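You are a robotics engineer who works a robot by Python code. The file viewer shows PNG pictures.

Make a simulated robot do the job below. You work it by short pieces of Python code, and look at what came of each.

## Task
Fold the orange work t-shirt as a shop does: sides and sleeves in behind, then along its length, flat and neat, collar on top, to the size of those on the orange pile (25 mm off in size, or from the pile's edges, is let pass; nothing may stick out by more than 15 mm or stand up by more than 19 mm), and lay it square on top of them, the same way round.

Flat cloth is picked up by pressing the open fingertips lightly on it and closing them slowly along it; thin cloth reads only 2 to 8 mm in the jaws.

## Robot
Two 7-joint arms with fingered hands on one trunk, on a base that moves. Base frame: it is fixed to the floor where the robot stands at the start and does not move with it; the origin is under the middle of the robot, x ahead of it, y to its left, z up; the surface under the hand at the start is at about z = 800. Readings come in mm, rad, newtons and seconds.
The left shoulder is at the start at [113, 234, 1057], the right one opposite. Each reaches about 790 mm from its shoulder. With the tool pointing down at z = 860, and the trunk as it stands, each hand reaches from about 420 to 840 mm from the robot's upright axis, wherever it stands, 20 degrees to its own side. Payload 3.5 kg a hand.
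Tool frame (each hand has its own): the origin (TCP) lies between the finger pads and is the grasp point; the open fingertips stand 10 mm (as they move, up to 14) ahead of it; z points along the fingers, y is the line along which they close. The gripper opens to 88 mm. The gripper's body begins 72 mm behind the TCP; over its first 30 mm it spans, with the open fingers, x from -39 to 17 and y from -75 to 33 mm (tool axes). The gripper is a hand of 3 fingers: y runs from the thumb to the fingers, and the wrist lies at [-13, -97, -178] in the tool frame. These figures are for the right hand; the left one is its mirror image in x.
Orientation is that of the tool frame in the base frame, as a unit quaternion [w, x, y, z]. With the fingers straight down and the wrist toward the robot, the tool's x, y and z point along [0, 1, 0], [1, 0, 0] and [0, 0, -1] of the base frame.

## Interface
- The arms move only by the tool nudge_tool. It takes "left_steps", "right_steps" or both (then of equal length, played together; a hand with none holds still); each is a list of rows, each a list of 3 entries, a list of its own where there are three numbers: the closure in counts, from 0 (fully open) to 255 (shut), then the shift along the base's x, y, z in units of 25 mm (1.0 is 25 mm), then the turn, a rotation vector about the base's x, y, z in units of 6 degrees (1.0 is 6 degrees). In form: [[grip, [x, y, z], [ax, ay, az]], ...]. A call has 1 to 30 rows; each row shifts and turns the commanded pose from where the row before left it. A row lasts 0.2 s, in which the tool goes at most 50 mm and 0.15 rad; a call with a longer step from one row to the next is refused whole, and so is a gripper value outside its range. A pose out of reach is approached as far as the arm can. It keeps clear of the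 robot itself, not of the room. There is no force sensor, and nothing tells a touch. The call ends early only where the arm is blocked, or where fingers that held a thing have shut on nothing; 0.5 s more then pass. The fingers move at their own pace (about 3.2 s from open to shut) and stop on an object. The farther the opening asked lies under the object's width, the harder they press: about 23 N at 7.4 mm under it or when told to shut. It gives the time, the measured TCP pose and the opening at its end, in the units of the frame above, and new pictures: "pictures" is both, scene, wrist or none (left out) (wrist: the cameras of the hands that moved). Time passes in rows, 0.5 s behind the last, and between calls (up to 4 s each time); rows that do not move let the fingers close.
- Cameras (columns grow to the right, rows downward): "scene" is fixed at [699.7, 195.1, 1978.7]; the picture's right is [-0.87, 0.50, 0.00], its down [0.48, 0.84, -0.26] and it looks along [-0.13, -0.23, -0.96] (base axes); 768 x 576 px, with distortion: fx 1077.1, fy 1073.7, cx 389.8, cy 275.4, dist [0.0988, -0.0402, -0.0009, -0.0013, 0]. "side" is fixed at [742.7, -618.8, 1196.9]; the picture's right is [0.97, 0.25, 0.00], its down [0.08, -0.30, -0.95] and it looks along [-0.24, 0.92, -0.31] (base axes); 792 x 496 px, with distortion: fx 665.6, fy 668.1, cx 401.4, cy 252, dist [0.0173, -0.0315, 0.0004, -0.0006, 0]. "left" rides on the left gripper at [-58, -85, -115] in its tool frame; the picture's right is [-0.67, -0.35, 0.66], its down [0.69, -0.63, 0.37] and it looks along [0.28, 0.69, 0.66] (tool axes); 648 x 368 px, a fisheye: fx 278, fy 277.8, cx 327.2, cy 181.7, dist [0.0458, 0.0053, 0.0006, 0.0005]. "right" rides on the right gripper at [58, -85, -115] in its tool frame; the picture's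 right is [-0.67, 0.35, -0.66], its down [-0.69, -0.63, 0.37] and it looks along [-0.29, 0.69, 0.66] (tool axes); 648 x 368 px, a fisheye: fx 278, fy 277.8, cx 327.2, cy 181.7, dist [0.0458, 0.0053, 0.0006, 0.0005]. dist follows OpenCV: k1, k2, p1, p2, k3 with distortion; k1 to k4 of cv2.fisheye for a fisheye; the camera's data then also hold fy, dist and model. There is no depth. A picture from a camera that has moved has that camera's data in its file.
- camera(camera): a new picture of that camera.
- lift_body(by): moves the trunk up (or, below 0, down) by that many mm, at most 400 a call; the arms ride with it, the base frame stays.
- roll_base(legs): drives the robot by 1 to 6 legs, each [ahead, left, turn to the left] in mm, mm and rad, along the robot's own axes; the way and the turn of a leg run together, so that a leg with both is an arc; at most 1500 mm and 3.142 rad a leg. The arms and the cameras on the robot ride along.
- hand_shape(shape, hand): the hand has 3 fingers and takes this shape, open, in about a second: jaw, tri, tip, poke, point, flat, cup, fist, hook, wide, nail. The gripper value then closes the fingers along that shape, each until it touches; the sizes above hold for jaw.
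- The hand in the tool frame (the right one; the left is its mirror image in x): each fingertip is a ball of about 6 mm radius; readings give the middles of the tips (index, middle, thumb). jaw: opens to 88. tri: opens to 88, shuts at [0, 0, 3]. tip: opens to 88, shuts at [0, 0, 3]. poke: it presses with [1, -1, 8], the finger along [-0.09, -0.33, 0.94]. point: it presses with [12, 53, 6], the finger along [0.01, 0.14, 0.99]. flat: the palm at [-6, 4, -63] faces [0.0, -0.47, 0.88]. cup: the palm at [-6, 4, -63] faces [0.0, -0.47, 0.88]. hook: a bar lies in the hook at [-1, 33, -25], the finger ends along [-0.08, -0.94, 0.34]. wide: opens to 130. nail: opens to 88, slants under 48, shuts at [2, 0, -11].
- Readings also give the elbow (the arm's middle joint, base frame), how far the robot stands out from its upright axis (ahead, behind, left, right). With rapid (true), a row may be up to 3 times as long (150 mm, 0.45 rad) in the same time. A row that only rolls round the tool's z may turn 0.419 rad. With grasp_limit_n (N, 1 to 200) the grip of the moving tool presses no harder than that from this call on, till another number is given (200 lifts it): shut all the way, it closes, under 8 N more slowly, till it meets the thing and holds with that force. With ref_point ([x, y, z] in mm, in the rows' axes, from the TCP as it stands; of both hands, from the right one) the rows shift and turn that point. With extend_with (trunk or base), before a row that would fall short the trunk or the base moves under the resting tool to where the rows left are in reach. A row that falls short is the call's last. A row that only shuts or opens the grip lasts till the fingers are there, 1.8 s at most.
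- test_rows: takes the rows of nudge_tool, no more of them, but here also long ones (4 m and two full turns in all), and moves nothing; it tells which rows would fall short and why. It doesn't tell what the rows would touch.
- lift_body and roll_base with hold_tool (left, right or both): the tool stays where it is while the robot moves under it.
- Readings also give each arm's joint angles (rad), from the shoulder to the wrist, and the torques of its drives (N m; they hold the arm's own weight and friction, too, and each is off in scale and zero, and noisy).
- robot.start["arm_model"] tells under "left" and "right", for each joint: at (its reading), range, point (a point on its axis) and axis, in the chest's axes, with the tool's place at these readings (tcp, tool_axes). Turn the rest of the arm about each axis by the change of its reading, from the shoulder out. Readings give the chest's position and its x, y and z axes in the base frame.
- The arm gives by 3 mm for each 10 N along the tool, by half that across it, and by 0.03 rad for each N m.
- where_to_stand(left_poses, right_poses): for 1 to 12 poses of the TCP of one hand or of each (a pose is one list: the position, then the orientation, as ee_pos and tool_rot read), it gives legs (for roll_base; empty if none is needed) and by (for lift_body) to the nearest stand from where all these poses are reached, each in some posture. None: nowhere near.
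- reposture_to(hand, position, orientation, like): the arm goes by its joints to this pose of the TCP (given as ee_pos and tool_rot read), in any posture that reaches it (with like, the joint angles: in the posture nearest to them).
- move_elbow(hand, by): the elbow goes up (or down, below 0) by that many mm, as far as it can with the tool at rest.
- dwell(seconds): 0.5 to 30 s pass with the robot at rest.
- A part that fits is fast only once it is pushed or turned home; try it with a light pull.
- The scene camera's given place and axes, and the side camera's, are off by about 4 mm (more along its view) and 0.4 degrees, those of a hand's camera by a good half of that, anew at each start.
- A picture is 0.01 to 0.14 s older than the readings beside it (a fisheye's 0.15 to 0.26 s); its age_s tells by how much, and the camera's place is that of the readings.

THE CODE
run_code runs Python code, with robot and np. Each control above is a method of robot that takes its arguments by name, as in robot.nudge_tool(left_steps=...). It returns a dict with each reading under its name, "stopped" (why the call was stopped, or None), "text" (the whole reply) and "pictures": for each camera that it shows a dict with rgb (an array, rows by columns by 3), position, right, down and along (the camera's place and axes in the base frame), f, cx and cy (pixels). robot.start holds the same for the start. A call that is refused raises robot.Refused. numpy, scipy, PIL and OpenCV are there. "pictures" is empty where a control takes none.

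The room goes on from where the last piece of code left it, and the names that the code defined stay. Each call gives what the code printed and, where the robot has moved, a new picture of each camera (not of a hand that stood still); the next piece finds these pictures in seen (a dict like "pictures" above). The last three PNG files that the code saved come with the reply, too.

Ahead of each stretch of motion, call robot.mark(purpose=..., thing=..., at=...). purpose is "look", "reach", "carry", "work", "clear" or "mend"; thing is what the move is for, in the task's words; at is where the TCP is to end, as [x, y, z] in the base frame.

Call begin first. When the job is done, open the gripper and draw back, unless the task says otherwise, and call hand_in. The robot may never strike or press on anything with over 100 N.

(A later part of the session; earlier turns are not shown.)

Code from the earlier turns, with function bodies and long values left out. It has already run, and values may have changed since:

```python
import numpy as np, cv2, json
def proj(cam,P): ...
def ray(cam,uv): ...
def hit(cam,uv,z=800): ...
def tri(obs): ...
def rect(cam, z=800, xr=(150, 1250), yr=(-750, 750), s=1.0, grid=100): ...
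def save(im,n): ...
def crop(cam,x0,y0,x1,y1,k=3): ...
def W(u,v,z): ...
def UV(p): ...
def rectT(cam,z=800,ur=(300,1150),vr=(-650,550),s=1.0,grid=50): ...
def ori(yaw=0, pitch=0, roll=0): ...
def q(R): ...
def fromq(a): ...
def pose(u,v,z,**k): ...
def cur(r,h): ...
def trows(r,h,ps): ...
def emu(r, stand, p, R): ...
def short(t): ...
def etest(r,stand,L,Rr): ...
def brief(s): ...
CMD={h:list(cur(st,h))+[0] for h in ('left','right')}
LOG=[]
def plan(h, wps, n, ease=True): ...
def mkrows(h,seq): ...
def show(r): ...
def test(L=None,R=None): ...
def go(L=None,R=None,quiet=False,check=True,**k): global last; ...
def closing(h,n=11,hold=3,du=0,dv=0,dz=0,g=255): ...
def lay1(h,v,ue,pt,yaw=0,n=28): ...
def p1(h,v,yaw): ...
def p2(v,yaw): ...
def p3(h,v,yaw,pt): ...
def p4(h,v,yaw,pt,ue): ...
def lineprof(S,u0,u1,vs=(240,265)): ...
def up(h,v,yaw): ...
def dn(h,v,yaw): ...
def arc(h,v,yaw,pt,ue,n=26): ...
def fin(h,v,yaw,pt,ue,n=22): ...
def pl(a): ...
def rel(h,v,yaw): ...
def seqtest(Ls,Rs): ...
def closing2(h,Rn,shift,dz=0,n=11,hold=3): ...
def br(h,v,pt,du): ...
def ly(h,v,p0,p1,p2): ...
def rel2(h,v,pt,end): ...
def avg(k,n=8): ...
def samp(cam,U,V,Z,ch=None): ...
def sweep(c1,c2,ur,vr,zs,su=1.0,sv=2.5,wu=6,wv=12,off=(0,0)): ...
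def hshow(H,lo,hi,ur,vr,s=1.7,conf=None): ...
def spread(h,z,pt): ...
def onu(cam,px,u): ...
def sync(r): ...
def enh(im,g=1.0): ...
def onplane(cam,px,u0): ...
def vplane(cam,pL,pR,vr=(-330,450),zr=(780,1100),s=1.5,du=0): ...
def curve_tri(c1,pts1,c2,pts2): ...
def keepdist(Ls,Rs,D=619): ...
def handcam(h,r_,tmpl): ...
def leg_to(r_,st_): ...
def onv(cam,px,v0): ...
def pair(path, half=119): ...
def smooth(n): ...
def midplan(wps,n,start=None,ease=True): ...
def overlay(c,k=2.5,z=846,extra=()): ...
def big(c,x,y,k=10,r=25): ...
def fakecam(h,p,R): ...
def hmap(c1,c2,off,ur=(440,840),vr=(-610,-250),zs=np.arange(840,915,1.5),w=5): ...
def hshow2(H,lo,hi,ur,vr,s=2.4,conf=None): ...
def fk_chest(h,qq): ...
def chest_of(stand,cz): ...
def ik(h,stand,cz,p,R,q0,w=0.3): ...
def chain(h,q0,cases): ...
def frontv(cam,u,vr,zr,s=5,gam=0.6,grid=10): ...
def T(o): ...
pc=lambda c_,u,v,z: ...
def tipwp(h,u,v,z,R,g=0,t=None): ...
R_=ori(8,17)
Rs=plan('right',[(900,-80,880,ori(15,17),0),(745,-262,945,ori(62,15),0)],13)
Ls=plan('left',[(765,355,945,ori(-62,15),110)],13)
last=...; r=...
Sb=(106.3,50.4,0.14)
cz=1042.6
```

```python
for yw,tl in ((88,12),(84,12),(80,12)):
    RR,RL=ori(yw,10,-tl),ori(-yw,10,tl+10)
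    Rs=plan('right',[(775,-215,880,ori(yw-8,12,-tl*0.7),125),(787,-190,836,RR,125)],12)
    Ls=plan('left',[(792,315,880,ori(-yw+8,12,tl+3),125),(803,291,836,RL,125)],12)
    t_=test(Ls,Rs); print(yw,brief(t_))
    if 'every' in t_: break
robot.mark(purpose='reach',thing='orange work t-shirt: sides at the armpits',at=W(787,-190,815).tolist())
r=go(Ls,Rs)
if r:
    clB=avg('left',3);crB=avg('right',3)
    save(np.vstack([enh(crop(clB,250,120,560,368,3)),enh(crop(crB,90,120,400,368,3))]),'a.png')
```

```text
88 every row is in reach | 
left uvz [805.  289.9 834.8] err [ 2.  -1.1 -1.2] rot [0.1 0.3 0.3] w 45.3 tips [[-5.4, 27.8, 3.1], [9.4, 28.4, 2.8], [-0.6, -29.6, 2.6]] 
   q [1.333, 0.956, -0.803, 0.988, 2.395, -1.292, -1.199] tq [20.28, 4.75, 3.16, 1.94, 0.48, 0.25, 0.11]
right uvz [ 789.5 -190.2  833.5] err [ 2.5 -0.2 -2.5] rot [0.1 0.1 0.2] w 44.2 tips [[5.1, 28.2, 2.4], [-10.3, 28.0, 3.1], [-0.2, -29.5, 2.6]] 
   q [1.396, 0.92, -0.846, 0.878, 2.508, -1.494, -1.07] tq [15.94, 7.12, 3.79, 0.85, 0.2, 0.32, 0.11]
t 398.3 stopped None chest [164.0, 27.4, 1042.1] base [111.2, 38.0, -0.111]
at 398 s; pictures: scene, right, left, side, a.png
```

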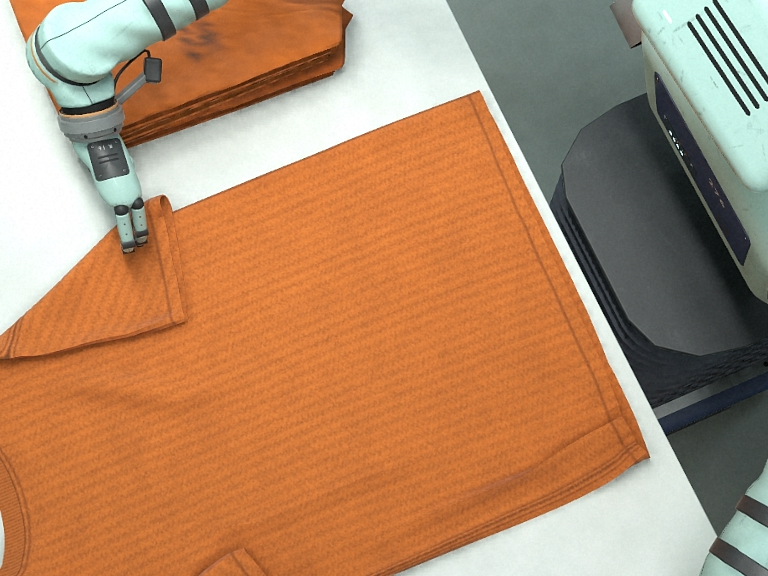

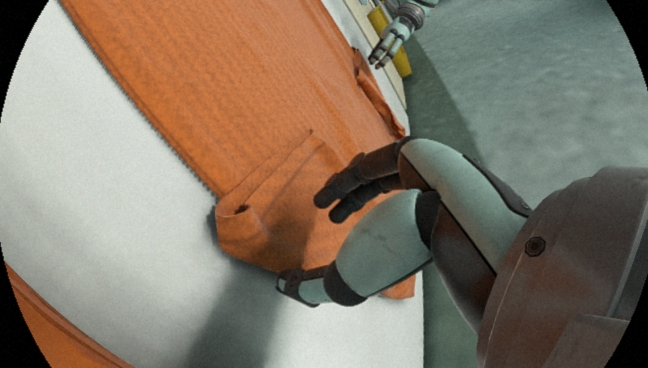

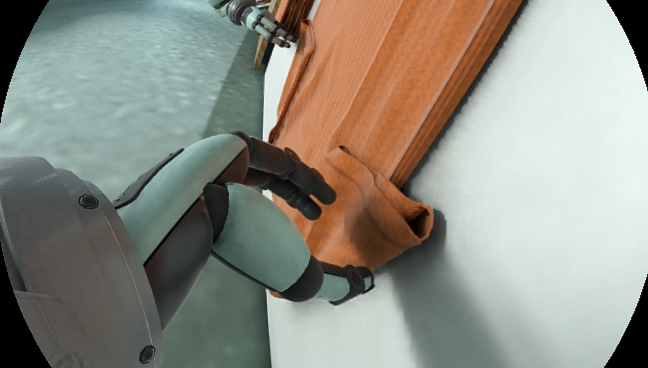

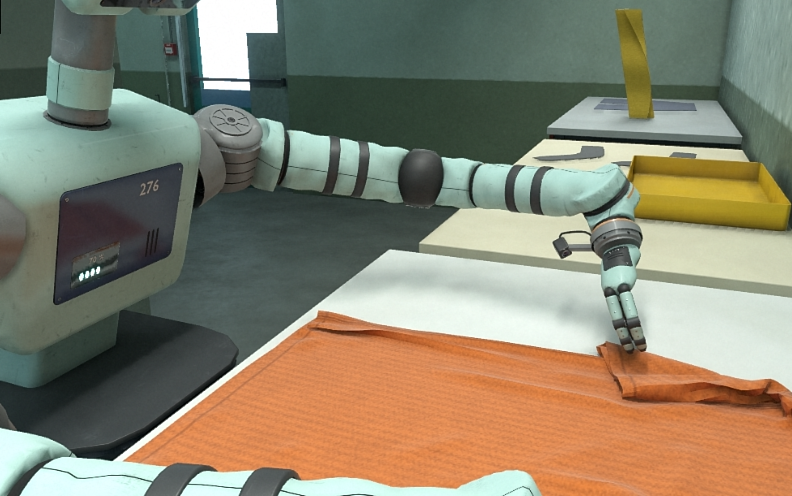

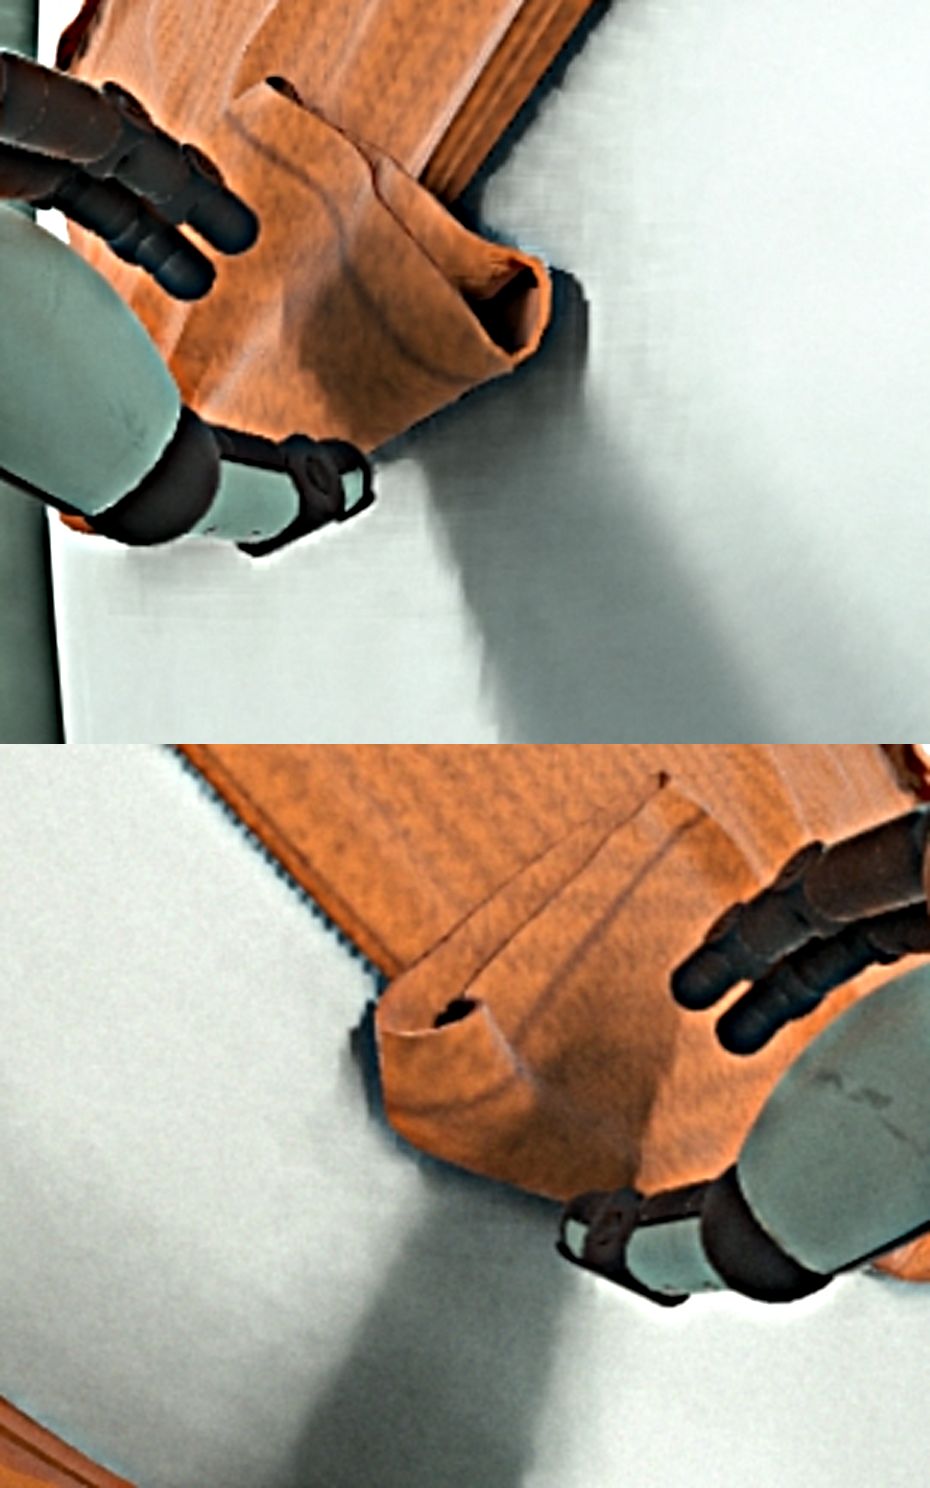

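```python
Rs=plan('right',[(786,-189,816.5,RR,125)],4); Ls=plan('left',[(802,290,815.5,RL,125)],4)
def closeseq(seq,n=10,hold=3,du=0,dv=0,dz=0,g=255):
    p,R,g0=seq[-1]; out=[(p+W(du,dv,dz)*i/n,R,g0+(g-g0)*i/n) for i in range(1,n+1)]
    return seq+out+[out[-1]]*hold
Rs=closeseq(Rs,dz=-3,dv=1); Ls=closeseq(Ls,dz=-3,dv=-1)
for k in range(1,5):
    Rs.append((Rs[16][0]+W(0,5*k,8*k),RR,255)); Ls.append((Ls[16][0]+W(0,-5*k,8*k),RL,255))
robot.mark(purpose='work',thing='orange work t-shirt: fold both sides with the sleeves in behind',at=W(786,30,820).tolist())
r=go(Ls,Rs)
if r:
    clB=avg('left',3);crB=avg('right',3)
    save(np.vstack([enh(crop(clB,250,120,560,368,3)),enh(crop(crB,90,120,400,368,3))]),'a.png')
```

```text
left uvz [803.8 267.7 843.6] err [ 1.8 -1.3 -0.9] rot [ 0.4  0.2 -0.1] w 5.1 tips [[-4.9, 9.7, 3.3], [10.1, 6.5, 1.4], [-2.3, -2.7, 0.4]] 
   q [1.363, 0.956, -0.846, 1.042, 2.374, -1.246, -1.154] tq [20.57, 4.36, 3.57, 1.63, 0.58, 0.15, 0.01]
right uvz [ 787.8 -168.3  843.3] err [ 1.8 -0.3 -2.2] rot [0.2 0.1 0.1] w 4.1 tips [[4.8, 8.1, 2.6], [-11.1, 5.4, 1.0], [-0.7, -2.6, -0.3]] 
   q [1.419, 0.925, -0.887, 0.948, 2.494, -1.436, -1.025] tq [15.42, 6.86, 4.91, 0.77, 0.21, 0.27, 0.08]
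t 403.8 stopped None chest [163.9, 27.5, 1042.2] base [111.2, 38.0, -0.111]
at 404 s; pictures: scene, right, left, side, a.png
```

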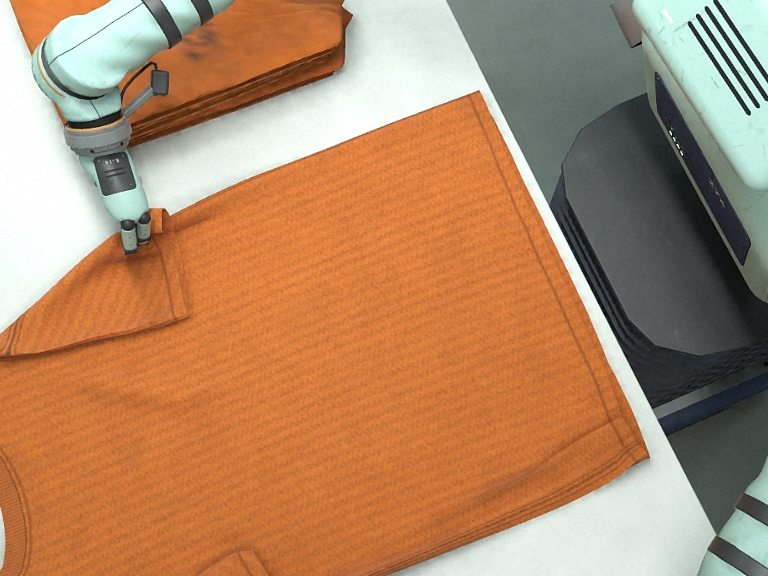

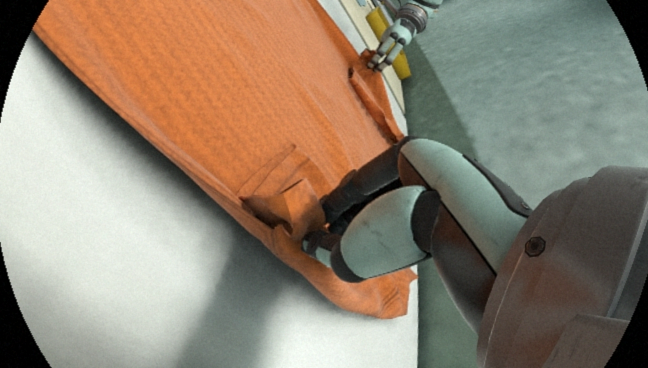

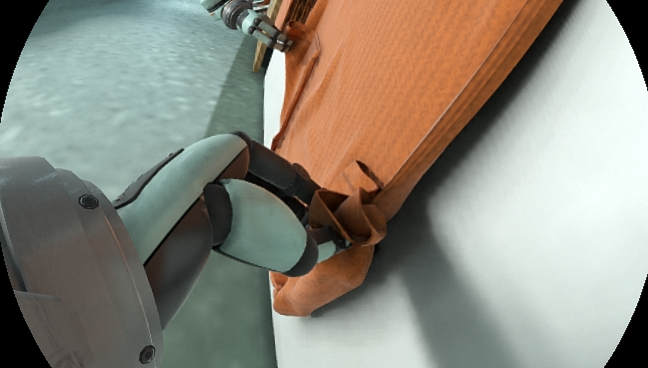

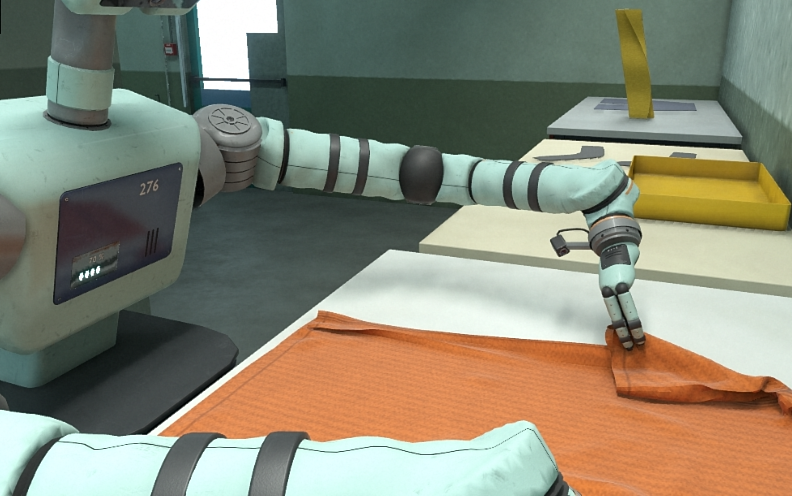

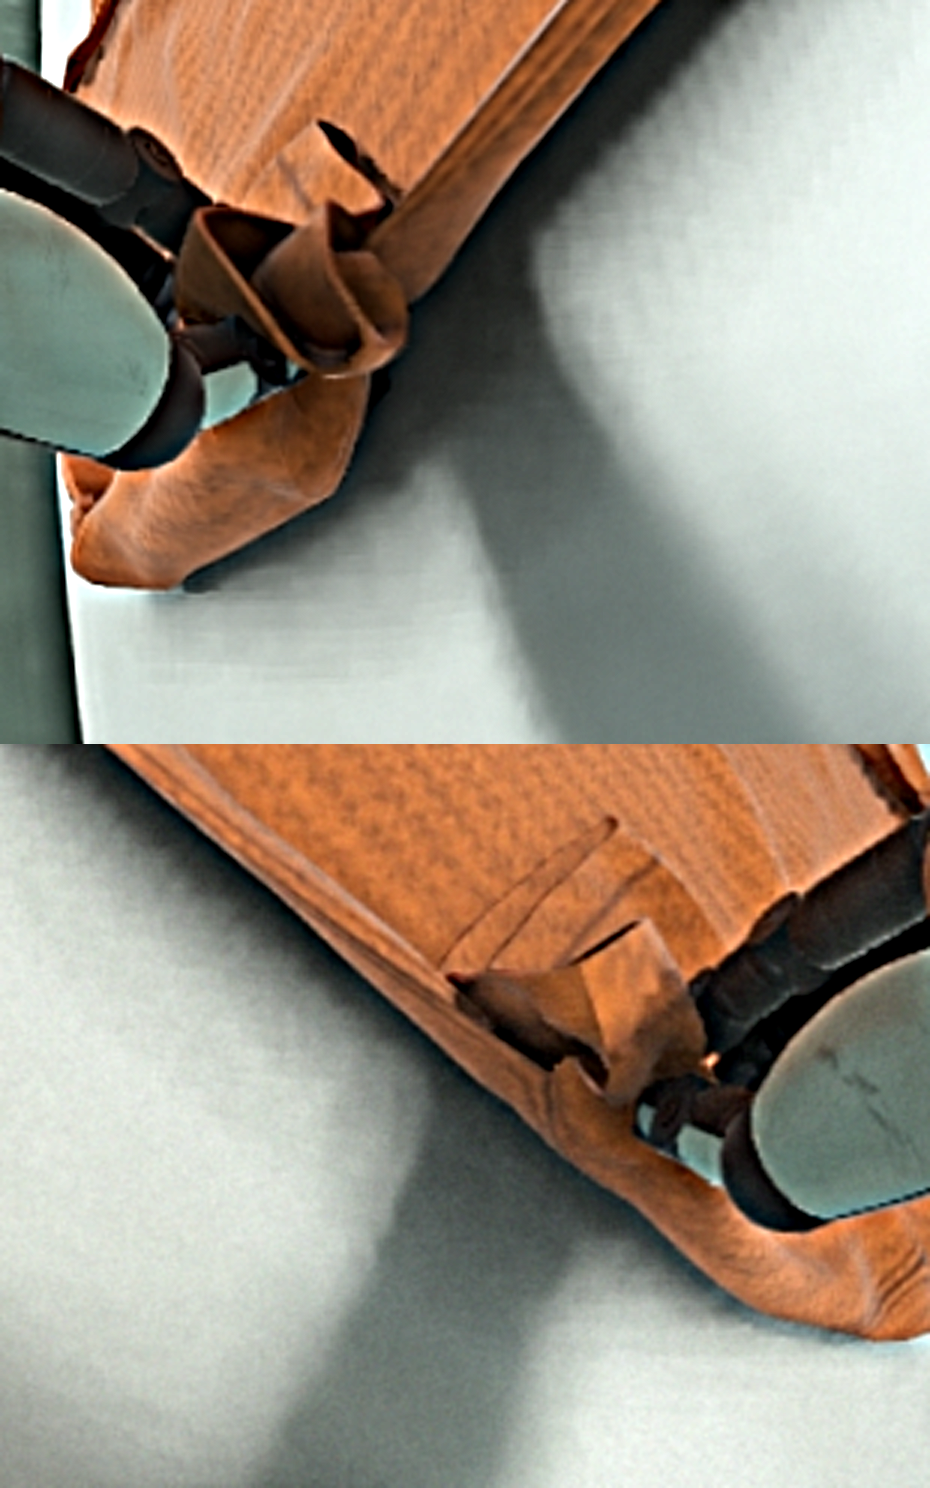

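```python
Rs=plan('right',[(786,-130,882,ori(88,5,-14),255),(786,-85,906,ori(88,0,-16),255)],8)
Ls=plan('left',[(802,229,882,ori(-88,5,22),255),(802,184,906,ori(-88,0,22),255)],8)
r=go(Ls,Rs)
```

```text
left uvz [804.2 183.8 904.9] err [ 2.2 -0.2 -1.1] rot [ 0.1  0.2 -0. ] w 2.3 tips [[-5.9, 8.8, 4.2], [8.3, 4.9, 2.1], [-1.5, -4.2, 1.7]] 
   q [1.611, 0.876, -0.997, 1.14, 2.166, -1.276, -0.791] tq [22.8, 2.63, 3.9, 0.72, 0.41, 0.2, 0.0]
right uvz [787.9 -85.1 903.6] err [ 1.9 -0.1 -2.4] rot [ 0.1 -0.2 -0.1] w 3.9 tips [[3.9, 8.1, 3.7], [-11.1, 5.4, 1.0], [-0.6, -2.8, -0.3]] 
   q [1.62, 0.878, -1.005, 1.145, 2.234, -1.354, -0.705] tq [16.63, 5.13, 5.08, -0.42, 0.06, 0.3, -0.01]
t 406.9 stopped None chest [164.0, 27.4, 1042.2] base [111.2, 38.0, -0.111]
at 407 s; pictures: scene, right, left, side
```

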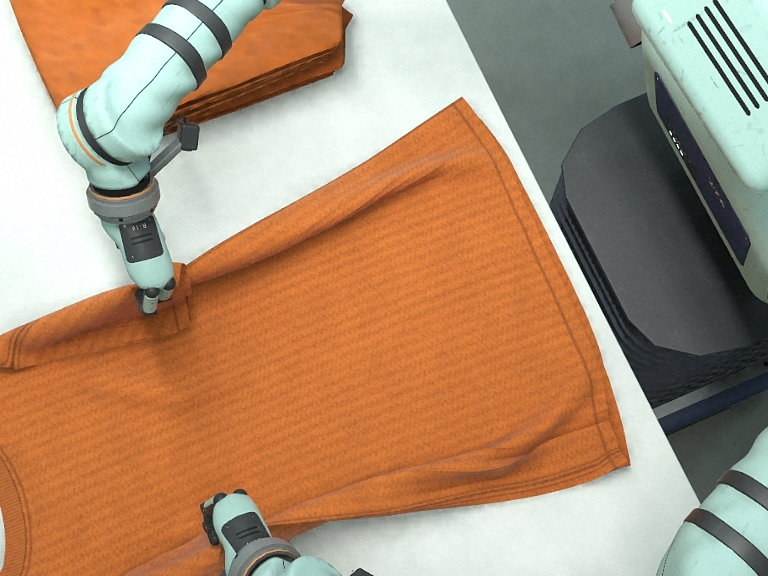

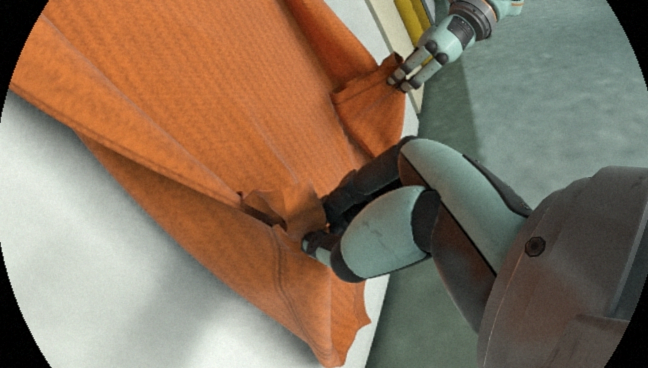

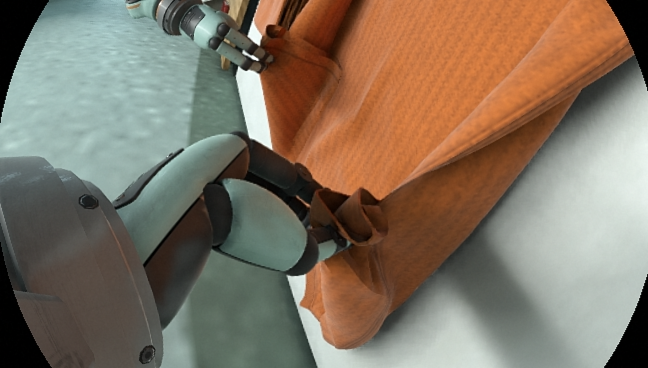

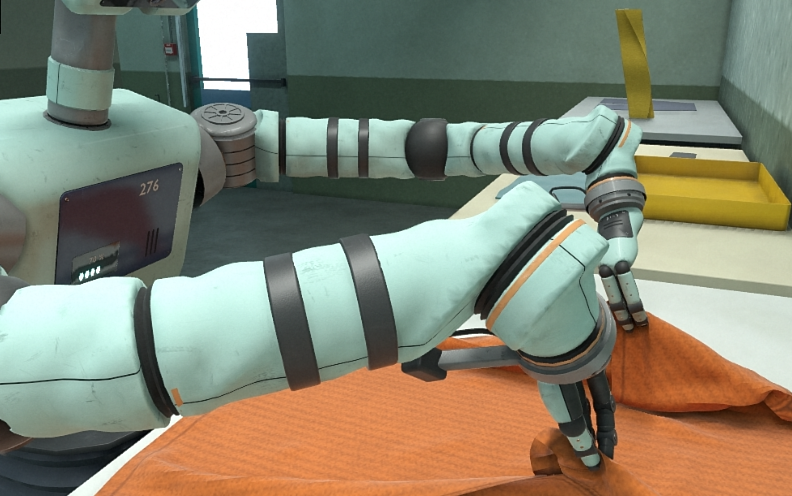

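```python
Rs=plan('right',[(786,-25,876,ori(88,-10,-16),255),(786,30,820,ori(88,-20,-16),255)],10)
r=go(None,Rs)
c=avg('scene',3); save(enh(rectT(c,805,(280,1060),(-290,420),1.4)),'a.png')
```

```text
left uvz [804.1 184.2 905. ] err [ 2.1  0.2 -1. ] rot [ 0.1  0.2 -0. ] w 2.3 tips [[-5.9, 8.8, 4.2], [8.3, 4.9, 2.1], [-1.5, -4.2, 1.7]] 
   q [1.609, 0.874, -0.997, 1.138, 2.164, -1.274, -0.792] tq [21.95, 2.93, 3.87, 0.81, 0.35, 0.22, 0.1]
right uvz [788.1  30.7 818.1] err [ 2.1  0.7 -1.9] rot [ 0.1 -0.1  0. ] w 3.9 tips [[3.9, 8.1, 3.7], [-10.8, 5.0, 2.8], [-0.6, -2.8, -0.3]] 
   q [1.758, 0.431, -1.264, 0.841, 1.955, -1.358, -0.527] tq [16.99, 4.61, 3.87, -0.26, -0.08, 0.2, -0.05]
t 409.8 stopped None chest [163.8, 28.0, 1043.0] base [111.2, 38.0, -0.111]
at 410 s; pictures: scene, right, side, a.png
```

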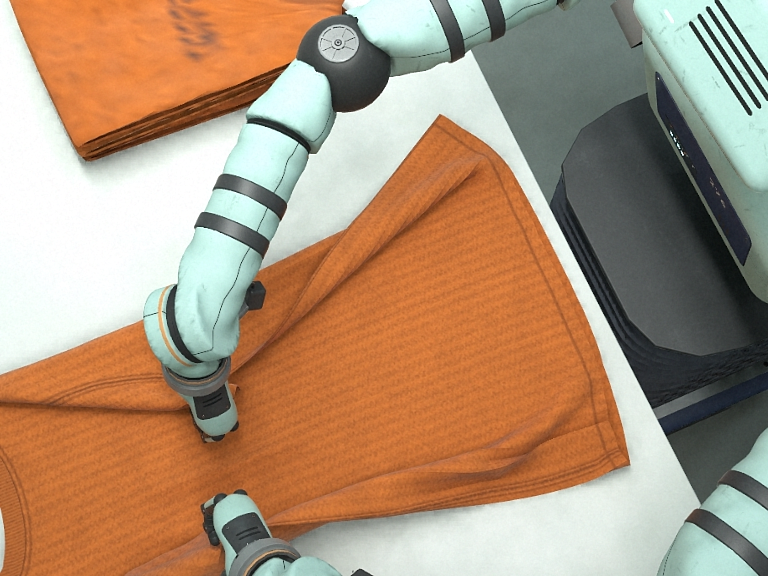

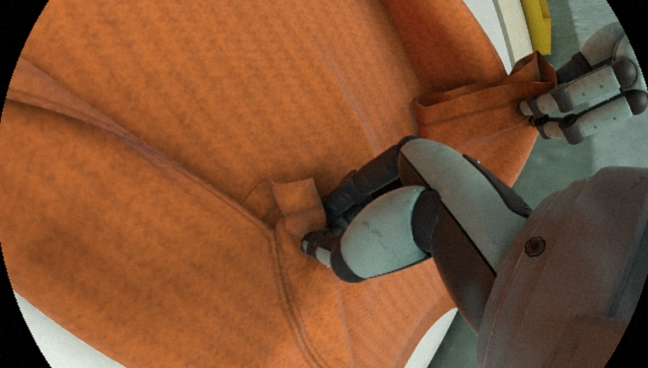

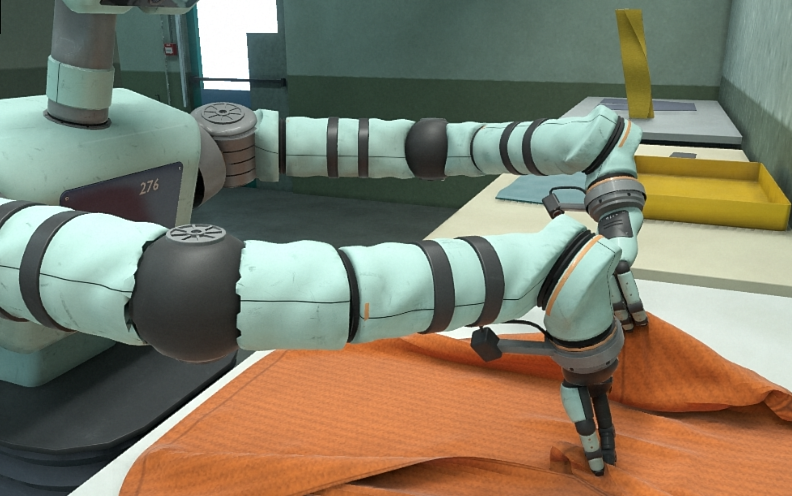

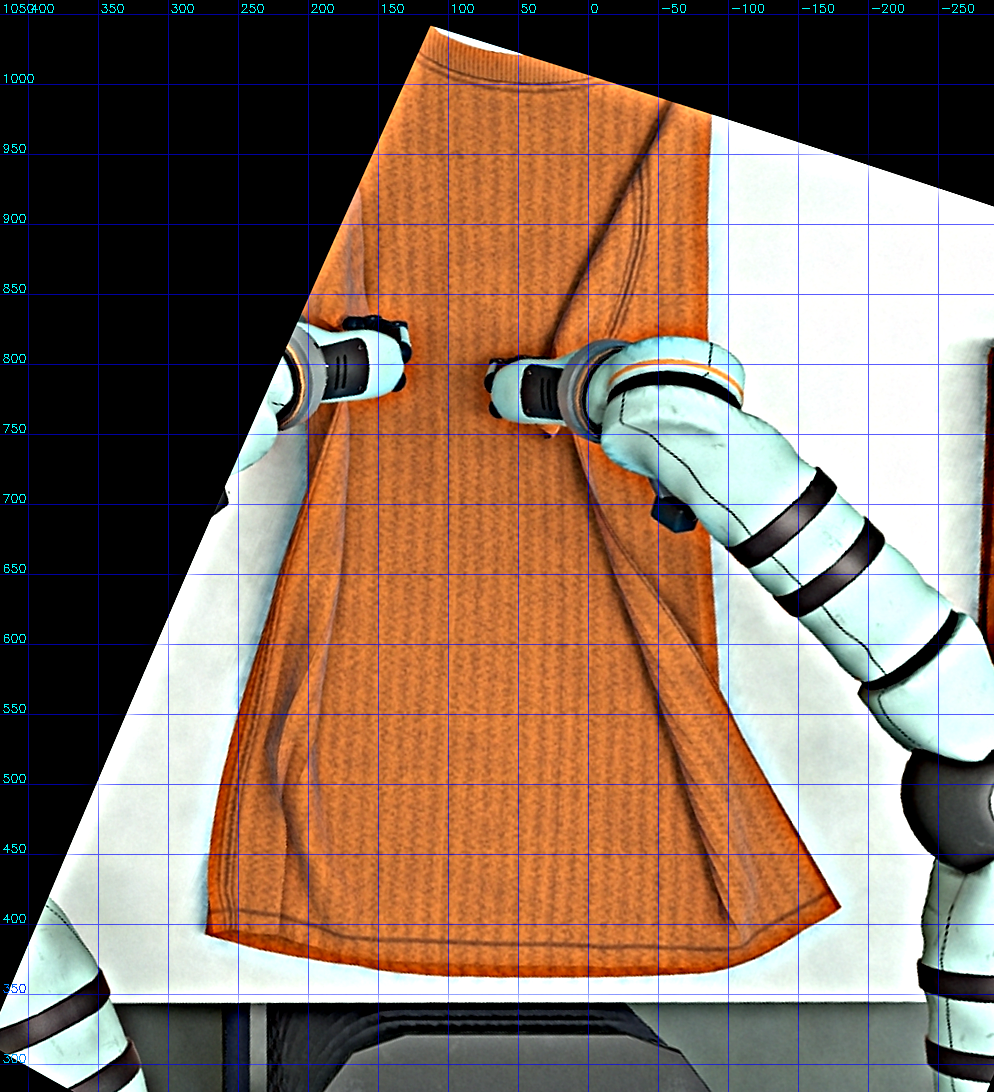

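```python
RRe=ori(88,-20,-16)
Rs=plan('right',[(786,40,819,RRe,255,2),(786,44,821,RRe,215,4),(786,54,825,RRe,145,9),(784,52,865,ori(88,-12,-14),145,12),(760,-60,930,ori(80,0,-10),135,17),(680,-190,965,ori(68,8,-4),125,24),(680,-190,965,ori(68,8,-4),125,26)],26,ease=False)
Ls=[tuple(CMD['left'])]*15+plan('left',[(802,122,876,ori(-88,-10,20),255),(802,62,820,ori(-88,-20,18),255)],11)
r=go(Ls,Rs)
if r:
    c=avg('scene',3); save(enh(rectT(c,805,(280,1060),(-290,420),1.4)),'a.png')
```

```text
left uvz [804.7  61.4 819. ] err [ 2.7 -0.6 -1. ] rot [ 0.1 -0.  -0.1] w 2.3 tips [[-5.9, 8.8, 4.2], [8.3, 4.9, 2.1], [-1.5, -4.2, 1.7]] 
   q [1.768, 0.361, -1.244, 0.693, 1.948, -1.34, -0.642] tq [23.54, 2.49, 2.57, 0.7, 0.15, 0.11, 0.04]
right uvz [ 682.3 -190.5  962.2] err [ 2.3 -0.5 -2.8] rot [-0.2  0.  -0. ] w 43.7 tips [[5.1, 27.9, 3.1], [-10.2, 27.1, 3.0], [0.3, -28.8, 2.9]] 
   q [1.463, 1.424, -0.916, 1.663, 2.419, -1.232, -0.333] tq [11.82, 5.61, 5.9, -1.57, 0.14, 0.32, 0.08]
t 416.2 stopped None chest [162.6, 26.3, 1043.9] base [111.2, 38.0, -0.111]
at 417 s; pictures: scene, right, left, side, a.png
```

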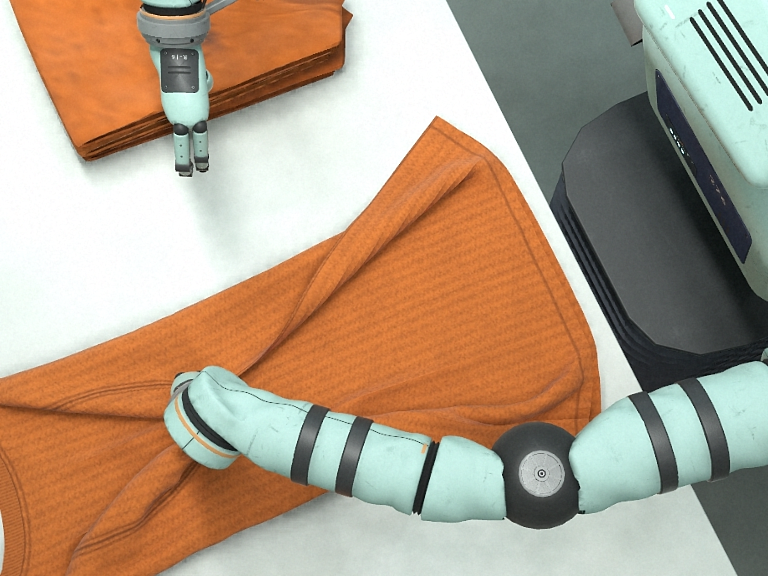

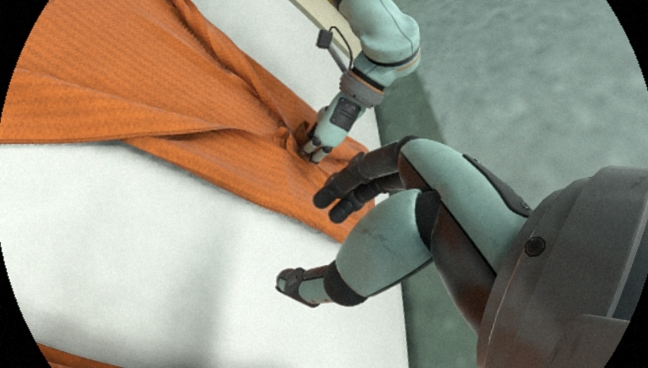

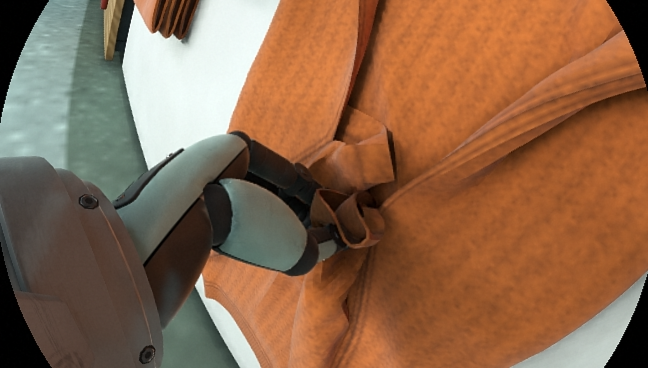

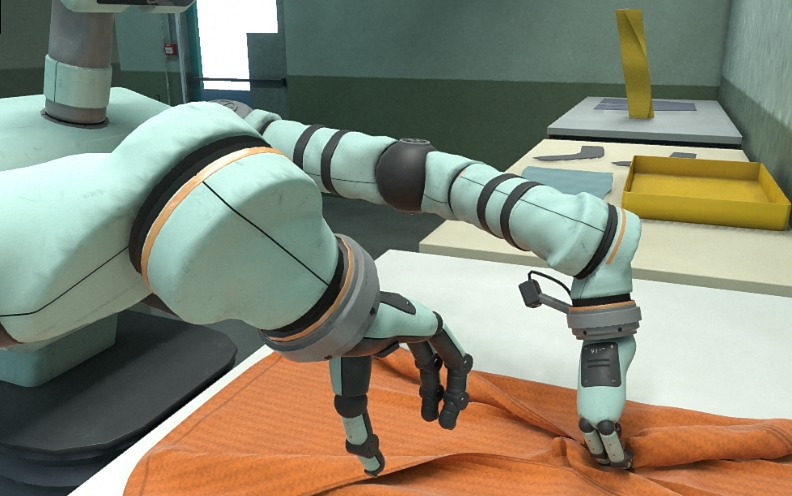

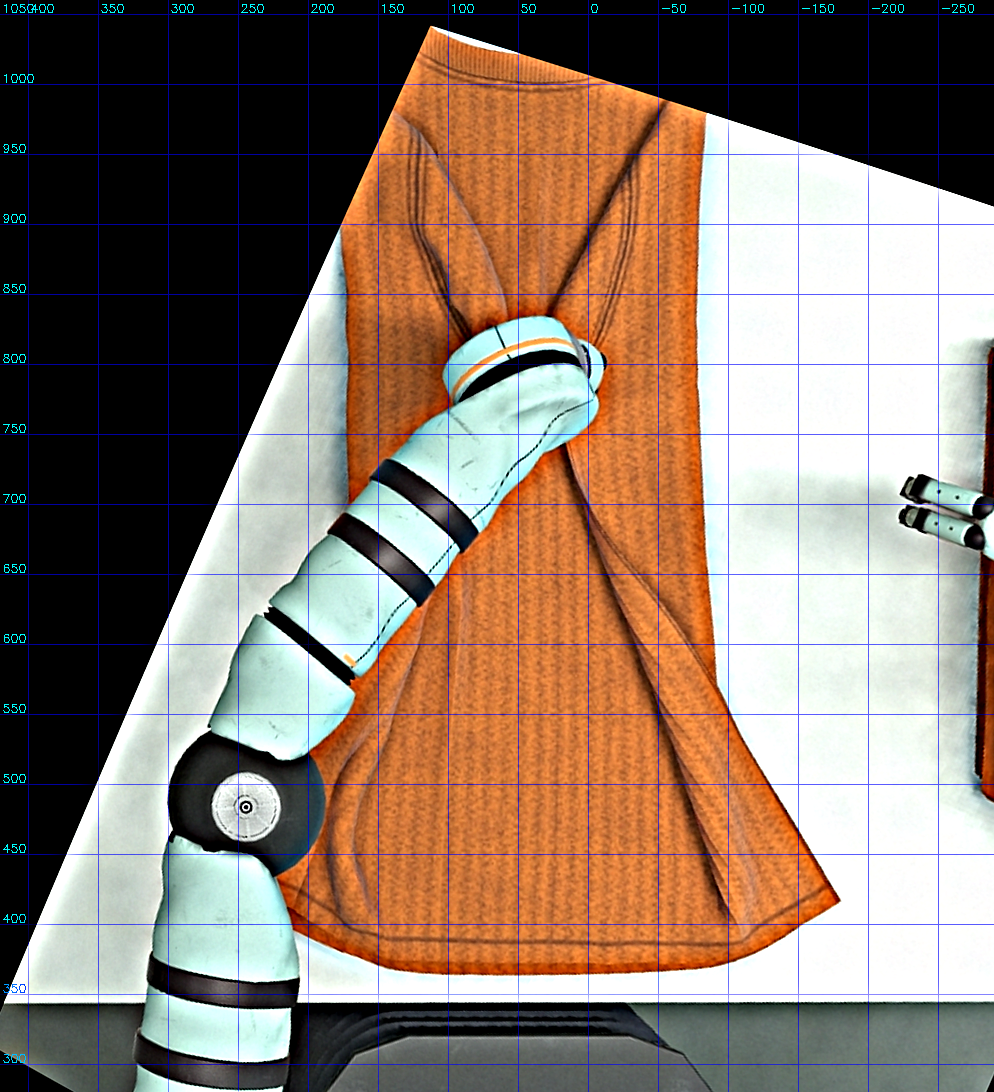

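```python
RLe=ori(-88,-20,18)
Ls=plan('left',[(802,63,822,RLe,215,2),(802,62,828,RLe,170,6),(801,52,850,ori(-88,-16,16),160,9),(795,60,885,ori(-86,-10,14),150,11),(760,170,935,ori(-80,0,10),135,16),(680,290,965,ori(-68,8,4),125,22)],22,ease=False)
robot.mark(purpose='clear',thing='orange work t-shirt',at=Ls[-1][0].tolist())
r=go(Ls,None)
if r:
    c=avg('scene',5); sd=avg('side',3); save(enh(rectT(c,805,(280,1060),(-290,420),1.4)),'a.png')
```

```text
left uvz [682.2 290.5 964. ] err [ 2.2  0.5 -1. ] rot [ 0.3  0.1 -0.1] w 43.7 tips [[-4.4, 28.4, 3.2], [10.0, 28.1, 3.6], [-0.1, -28.8, 3.5]] 
   q [1.456, 1.422, -0.901, 1.637, 2.447, -1.267, -0.351] tq [16.31, 3.24, 3.79, -0.29, 0.5, 0.2, 0.12]
right uvz [ 683.1 -189.7  962.1] err [ 3.1  0.3 -2.9] rot [-0.2  0.  -0. ] w 43.7 tips [[5.1, 27.9, 3.1], [-10.2, 27.1, 3.0], [0.3, -28.8, 2.9]] 
   q [1.464, 1.422, -0.916, 1.66, 2.421, -1.234, -0.335] tq [12.16, 6.62, 5.88, -1.26, 0.13, 0.34, 0.07]
t 422.2 stopped None chest [162.6, 27.3, 1043.7] base [111.2, 38.0, -0.111]
at 422 s; pictures: scene, left, side, a.png
```

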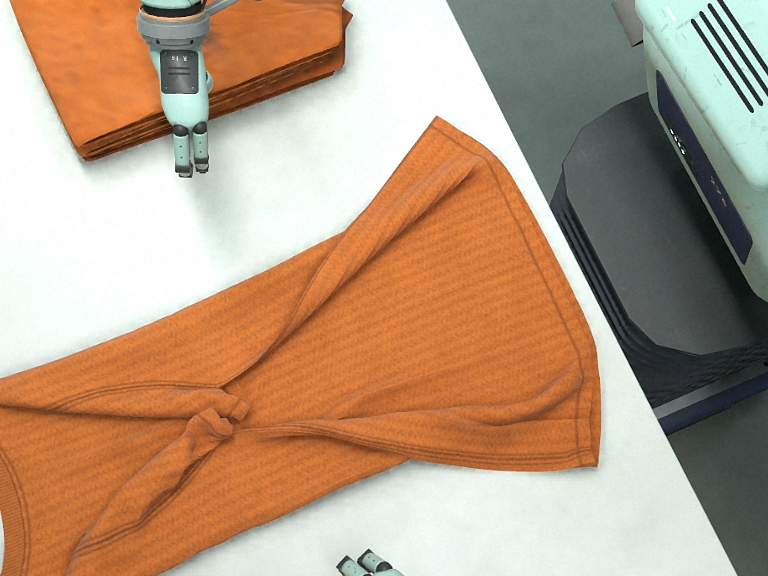

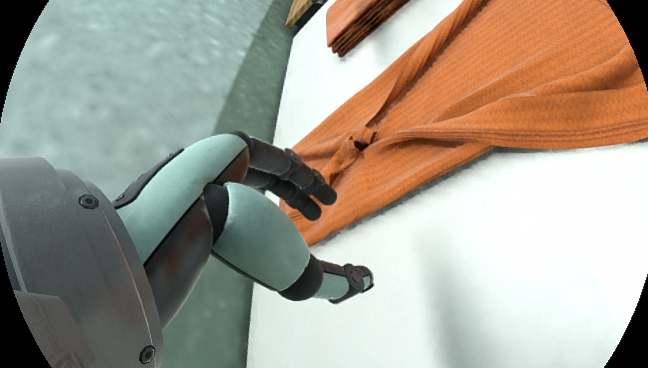

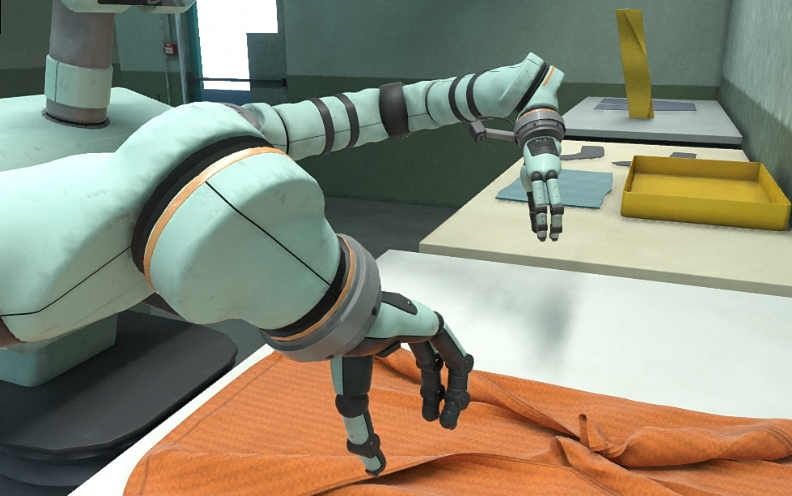

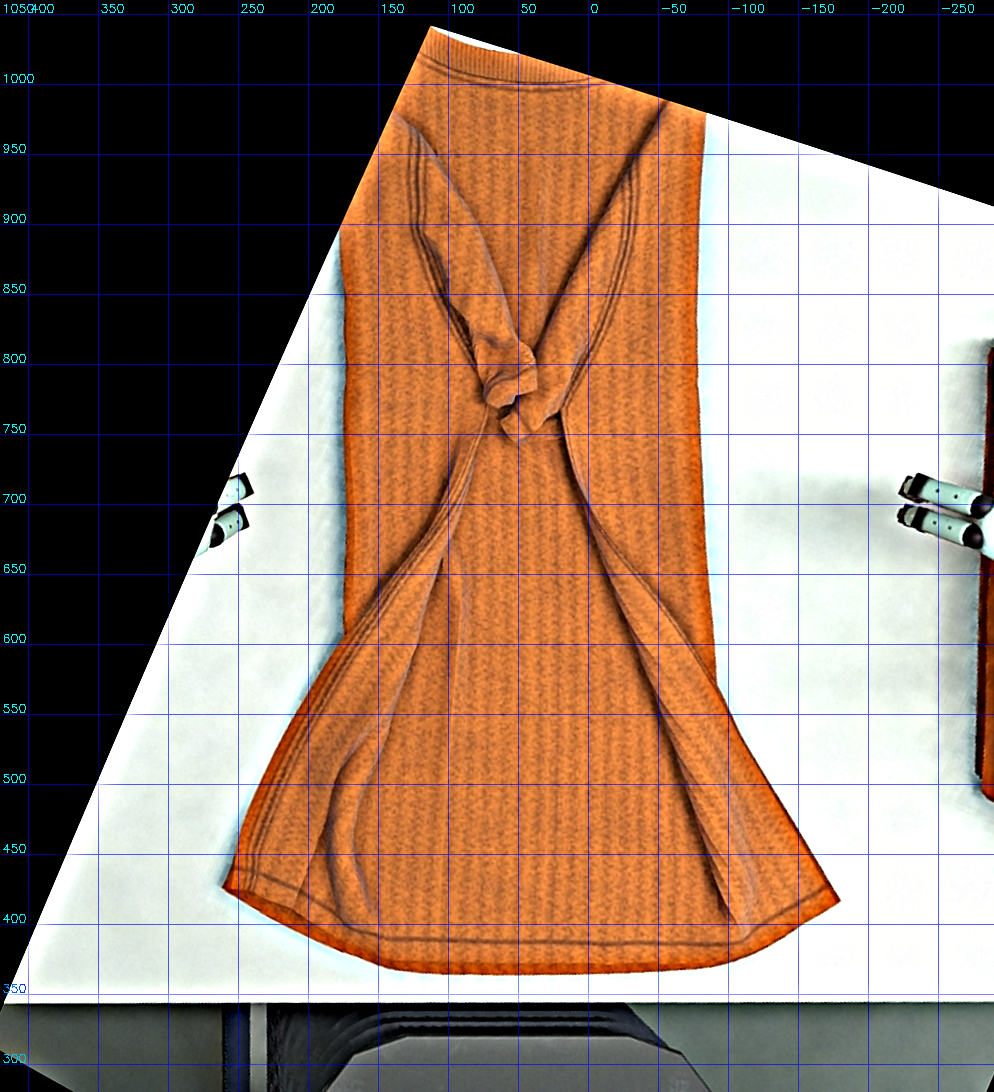

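```python
for ub in (-100,-150):
    St=(ub,55,0)
    chain('right',last['right_joint angles'],[(St,cz,(432,-160,812,105,0,0)),(St,cz,(405,-78,895,95,-5,0)),(St,cz,(385,24,818,90,-20,0))])
    chain('left',last['left_joint angles'],[(St,cz,(440,245,812,-100,0,0)),(St,cz,(415,186,885,-95,-5,0)),(St,cz,(390,112,818,-90,-20,0))])
save(enh(rectT(c,802,(340,560),(-210,290),2.6,grid=20)),'a.png')
```

```text
r (-100, 55, 0) 1042.6 (432, -160, 812, 105, 0, 0) [ 1.3   1.17 -1.    1.55  2.53 -1.56 -0.83] 0.0 [ 224. -399. 1006.]
r (-100, 55, 0) 1042.6 (405, -78, 895, 95, -5, 0) [ 1.54  1.16 -1.05  1.81  2.39 -1.45 -0.3 ] 0.0 [ 245. -380. 1054.]
r (-100, 55, 0) 1042.6 (385, 24, 818, 90, -20, 0) [ 1.67  0.78 -1.29  1.77  2.01 -1.45  0.18] 0.0 [ 305. -278. 1036.]
l (-100, 55, 0) 1042.6 (440, 245, 812, -100, 0, 0) [ 1.32  1.13 -1.    1.56  2.45 -1.47 -0.73] 0.0 [ 232.  500. 1003.]
l (-100, 55, 0) 1042.6 (415, 186, 885, -95, -5, 0) [ 1.53  1.13 -1.06  1.77  2.37 -1.45 -0.32] 0.0 [ 250.  485. 1048.]
l (-100, 55, 0) 1042.6 (390, 112, 818, -90, -20, 0) [ 1.64  0.85 -1.28  1.79  2.03 -1.46  0.12] 0.0 [ 297.  409. 1036.]
r (-150, 55, 0) 1042.6 (432, -160, 812, 105, 0, 0) [ 1.38  1.02 -1.01  1.25  2.57 -1.69 -0.88] 0.0 [ 205. -363. 1000.]
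r (-150, 55, 0) 1042.6 (405, -78, 895, 95, -5, 0) [ 1.58  1.05 -1.06  1.56  2.43 -1.54 -0.39] 0.0 [ 217. -353. 1049.]
r (-150, 55, 0) 1042.6 (385, 24, 818, 90, -20, 0) [ 1.68  0.71 -1.28  1.53  2.08 -1.48  0.01] 0.0 [ 261. -258. 1034.]
l (-150, 55, 0) 1042.6 (440, 245, 812, -100, 0, 0) [ 1.39  0.99 -1.01  1.27  2.5  -1.59 -0.8 ] 0.0 [211. 464. 998.]
l (-150, 55, 0) 1042.6 (415, 186, 885, -95, -5, 0) [ 1.58  1.02 -1.07  1.51  2.42 -1.54 -0.42] 0.0 [ 221.  456. 1044.]
l (-150, 55, 0) 1042.6 (390, 112, 818, -90, -20, 0) [ 1.66  0.78 -1.27  1.56  2.09 -1.49 -0.03] 0.0 [ 255.  388. 1034.]
at 422 s; pictures: a.png
```

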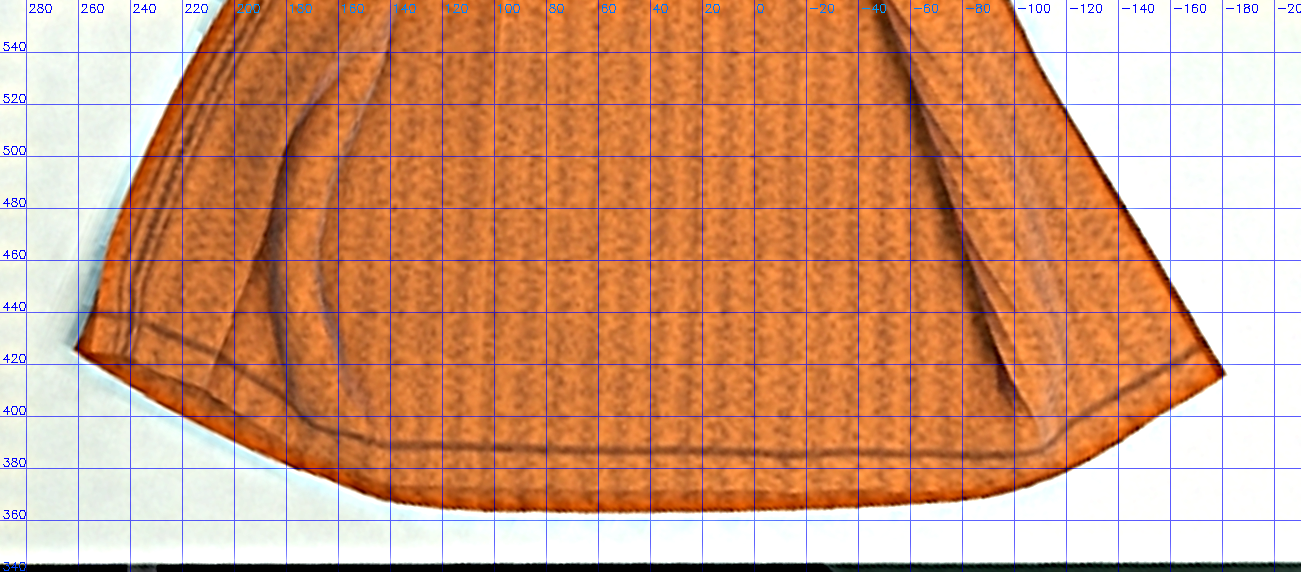

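```python
robot.mark(purpose='reach',thing='orange work t-shirt: hem corners',at=W(437,-153,830).tolist())
r=robot.roll_base(legs=[leg_to(last,(-110,52,0))]); last=r; LOG.append(r); sync(r)
RR,RL=ori(104,-1,0),ori(-100,-1,0)
Rs=plan('right',[(445,-165,880,ori(95,2,0),145),(436.5,-153,828,RR,148)],11)
Ls=plan('left',[(454,252,880,ori(-92,2,0),145),(448,238,828,RL,148)],11)
r=go(Ls,Rs)
if r:
    clB=avg('left',3);crB=avg('right',3)
    save(np.vstack([enh(crop(clB,250,120,560,368,3)),enh(crop(crB,90,120,400,368,3))]),'a.png')
    for h,c_ in (('left',clB),('right',crB)):
        p,R=cur(r,h); print(h,[UV(p+R.apply(t)).round(1) for t in r[h+'_fingertips']])
    save(np.hstack([rectT(clB,803,(370,520),(170,320),4,grid=10),rectT(crB,803,(370,520),(-230,-80),4,grid=10)]),'b.png')
```

```text
left uvz [448.  237.1 828.4] err [ 0.  -0.9  0.4] rot [-0.3  0.3 -0. ] w 37.0 tips [[-5.4, 25.6, 4.1], [8.6, 24.2, 3.3], [-0.5, -26.5, 2.2]] 
   q [1.37, 1.079, -0.981, 1.45, 2.484, -1.573, -0.705] tq [19.11, 3.41, 4.15, 0.66, 0.43, 0.16, 0.06]
right uvz [ 435.5 -153.4  828.9] err [-1.  -0.4  0.9] rot [-0.  -0.2  0.1] w 37.7 tips [[4.9, 24.6, 3.0], [-9.5, 25.4, 2.8], [0.0, -26.2, 2.7]] 
   q [1.356, 1.115, -0.979, 1.491, 2.519, -1.606, -0.752] tq [13.46, 6.36, 5.77, -0.19, 0.21, 0.18, 0.04]
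t 427.6 stopped None chest [-52.2, 53.0, 1043.7] base [-110.9, 57.6, -0.113]
left [array([438.2, 212.9, 824. ]), array([452.3, 211.9, 824.8]), array([452.2, 263.3, 826.5])]
right [array([ 424.8, -130.8,  825.4]), array([ 438.5, -126.5,  825.7]), array([ 441.8, -178.8,  826.7])]
at 428 s; pictures: scene, right, left, side, a.png, b.png
```

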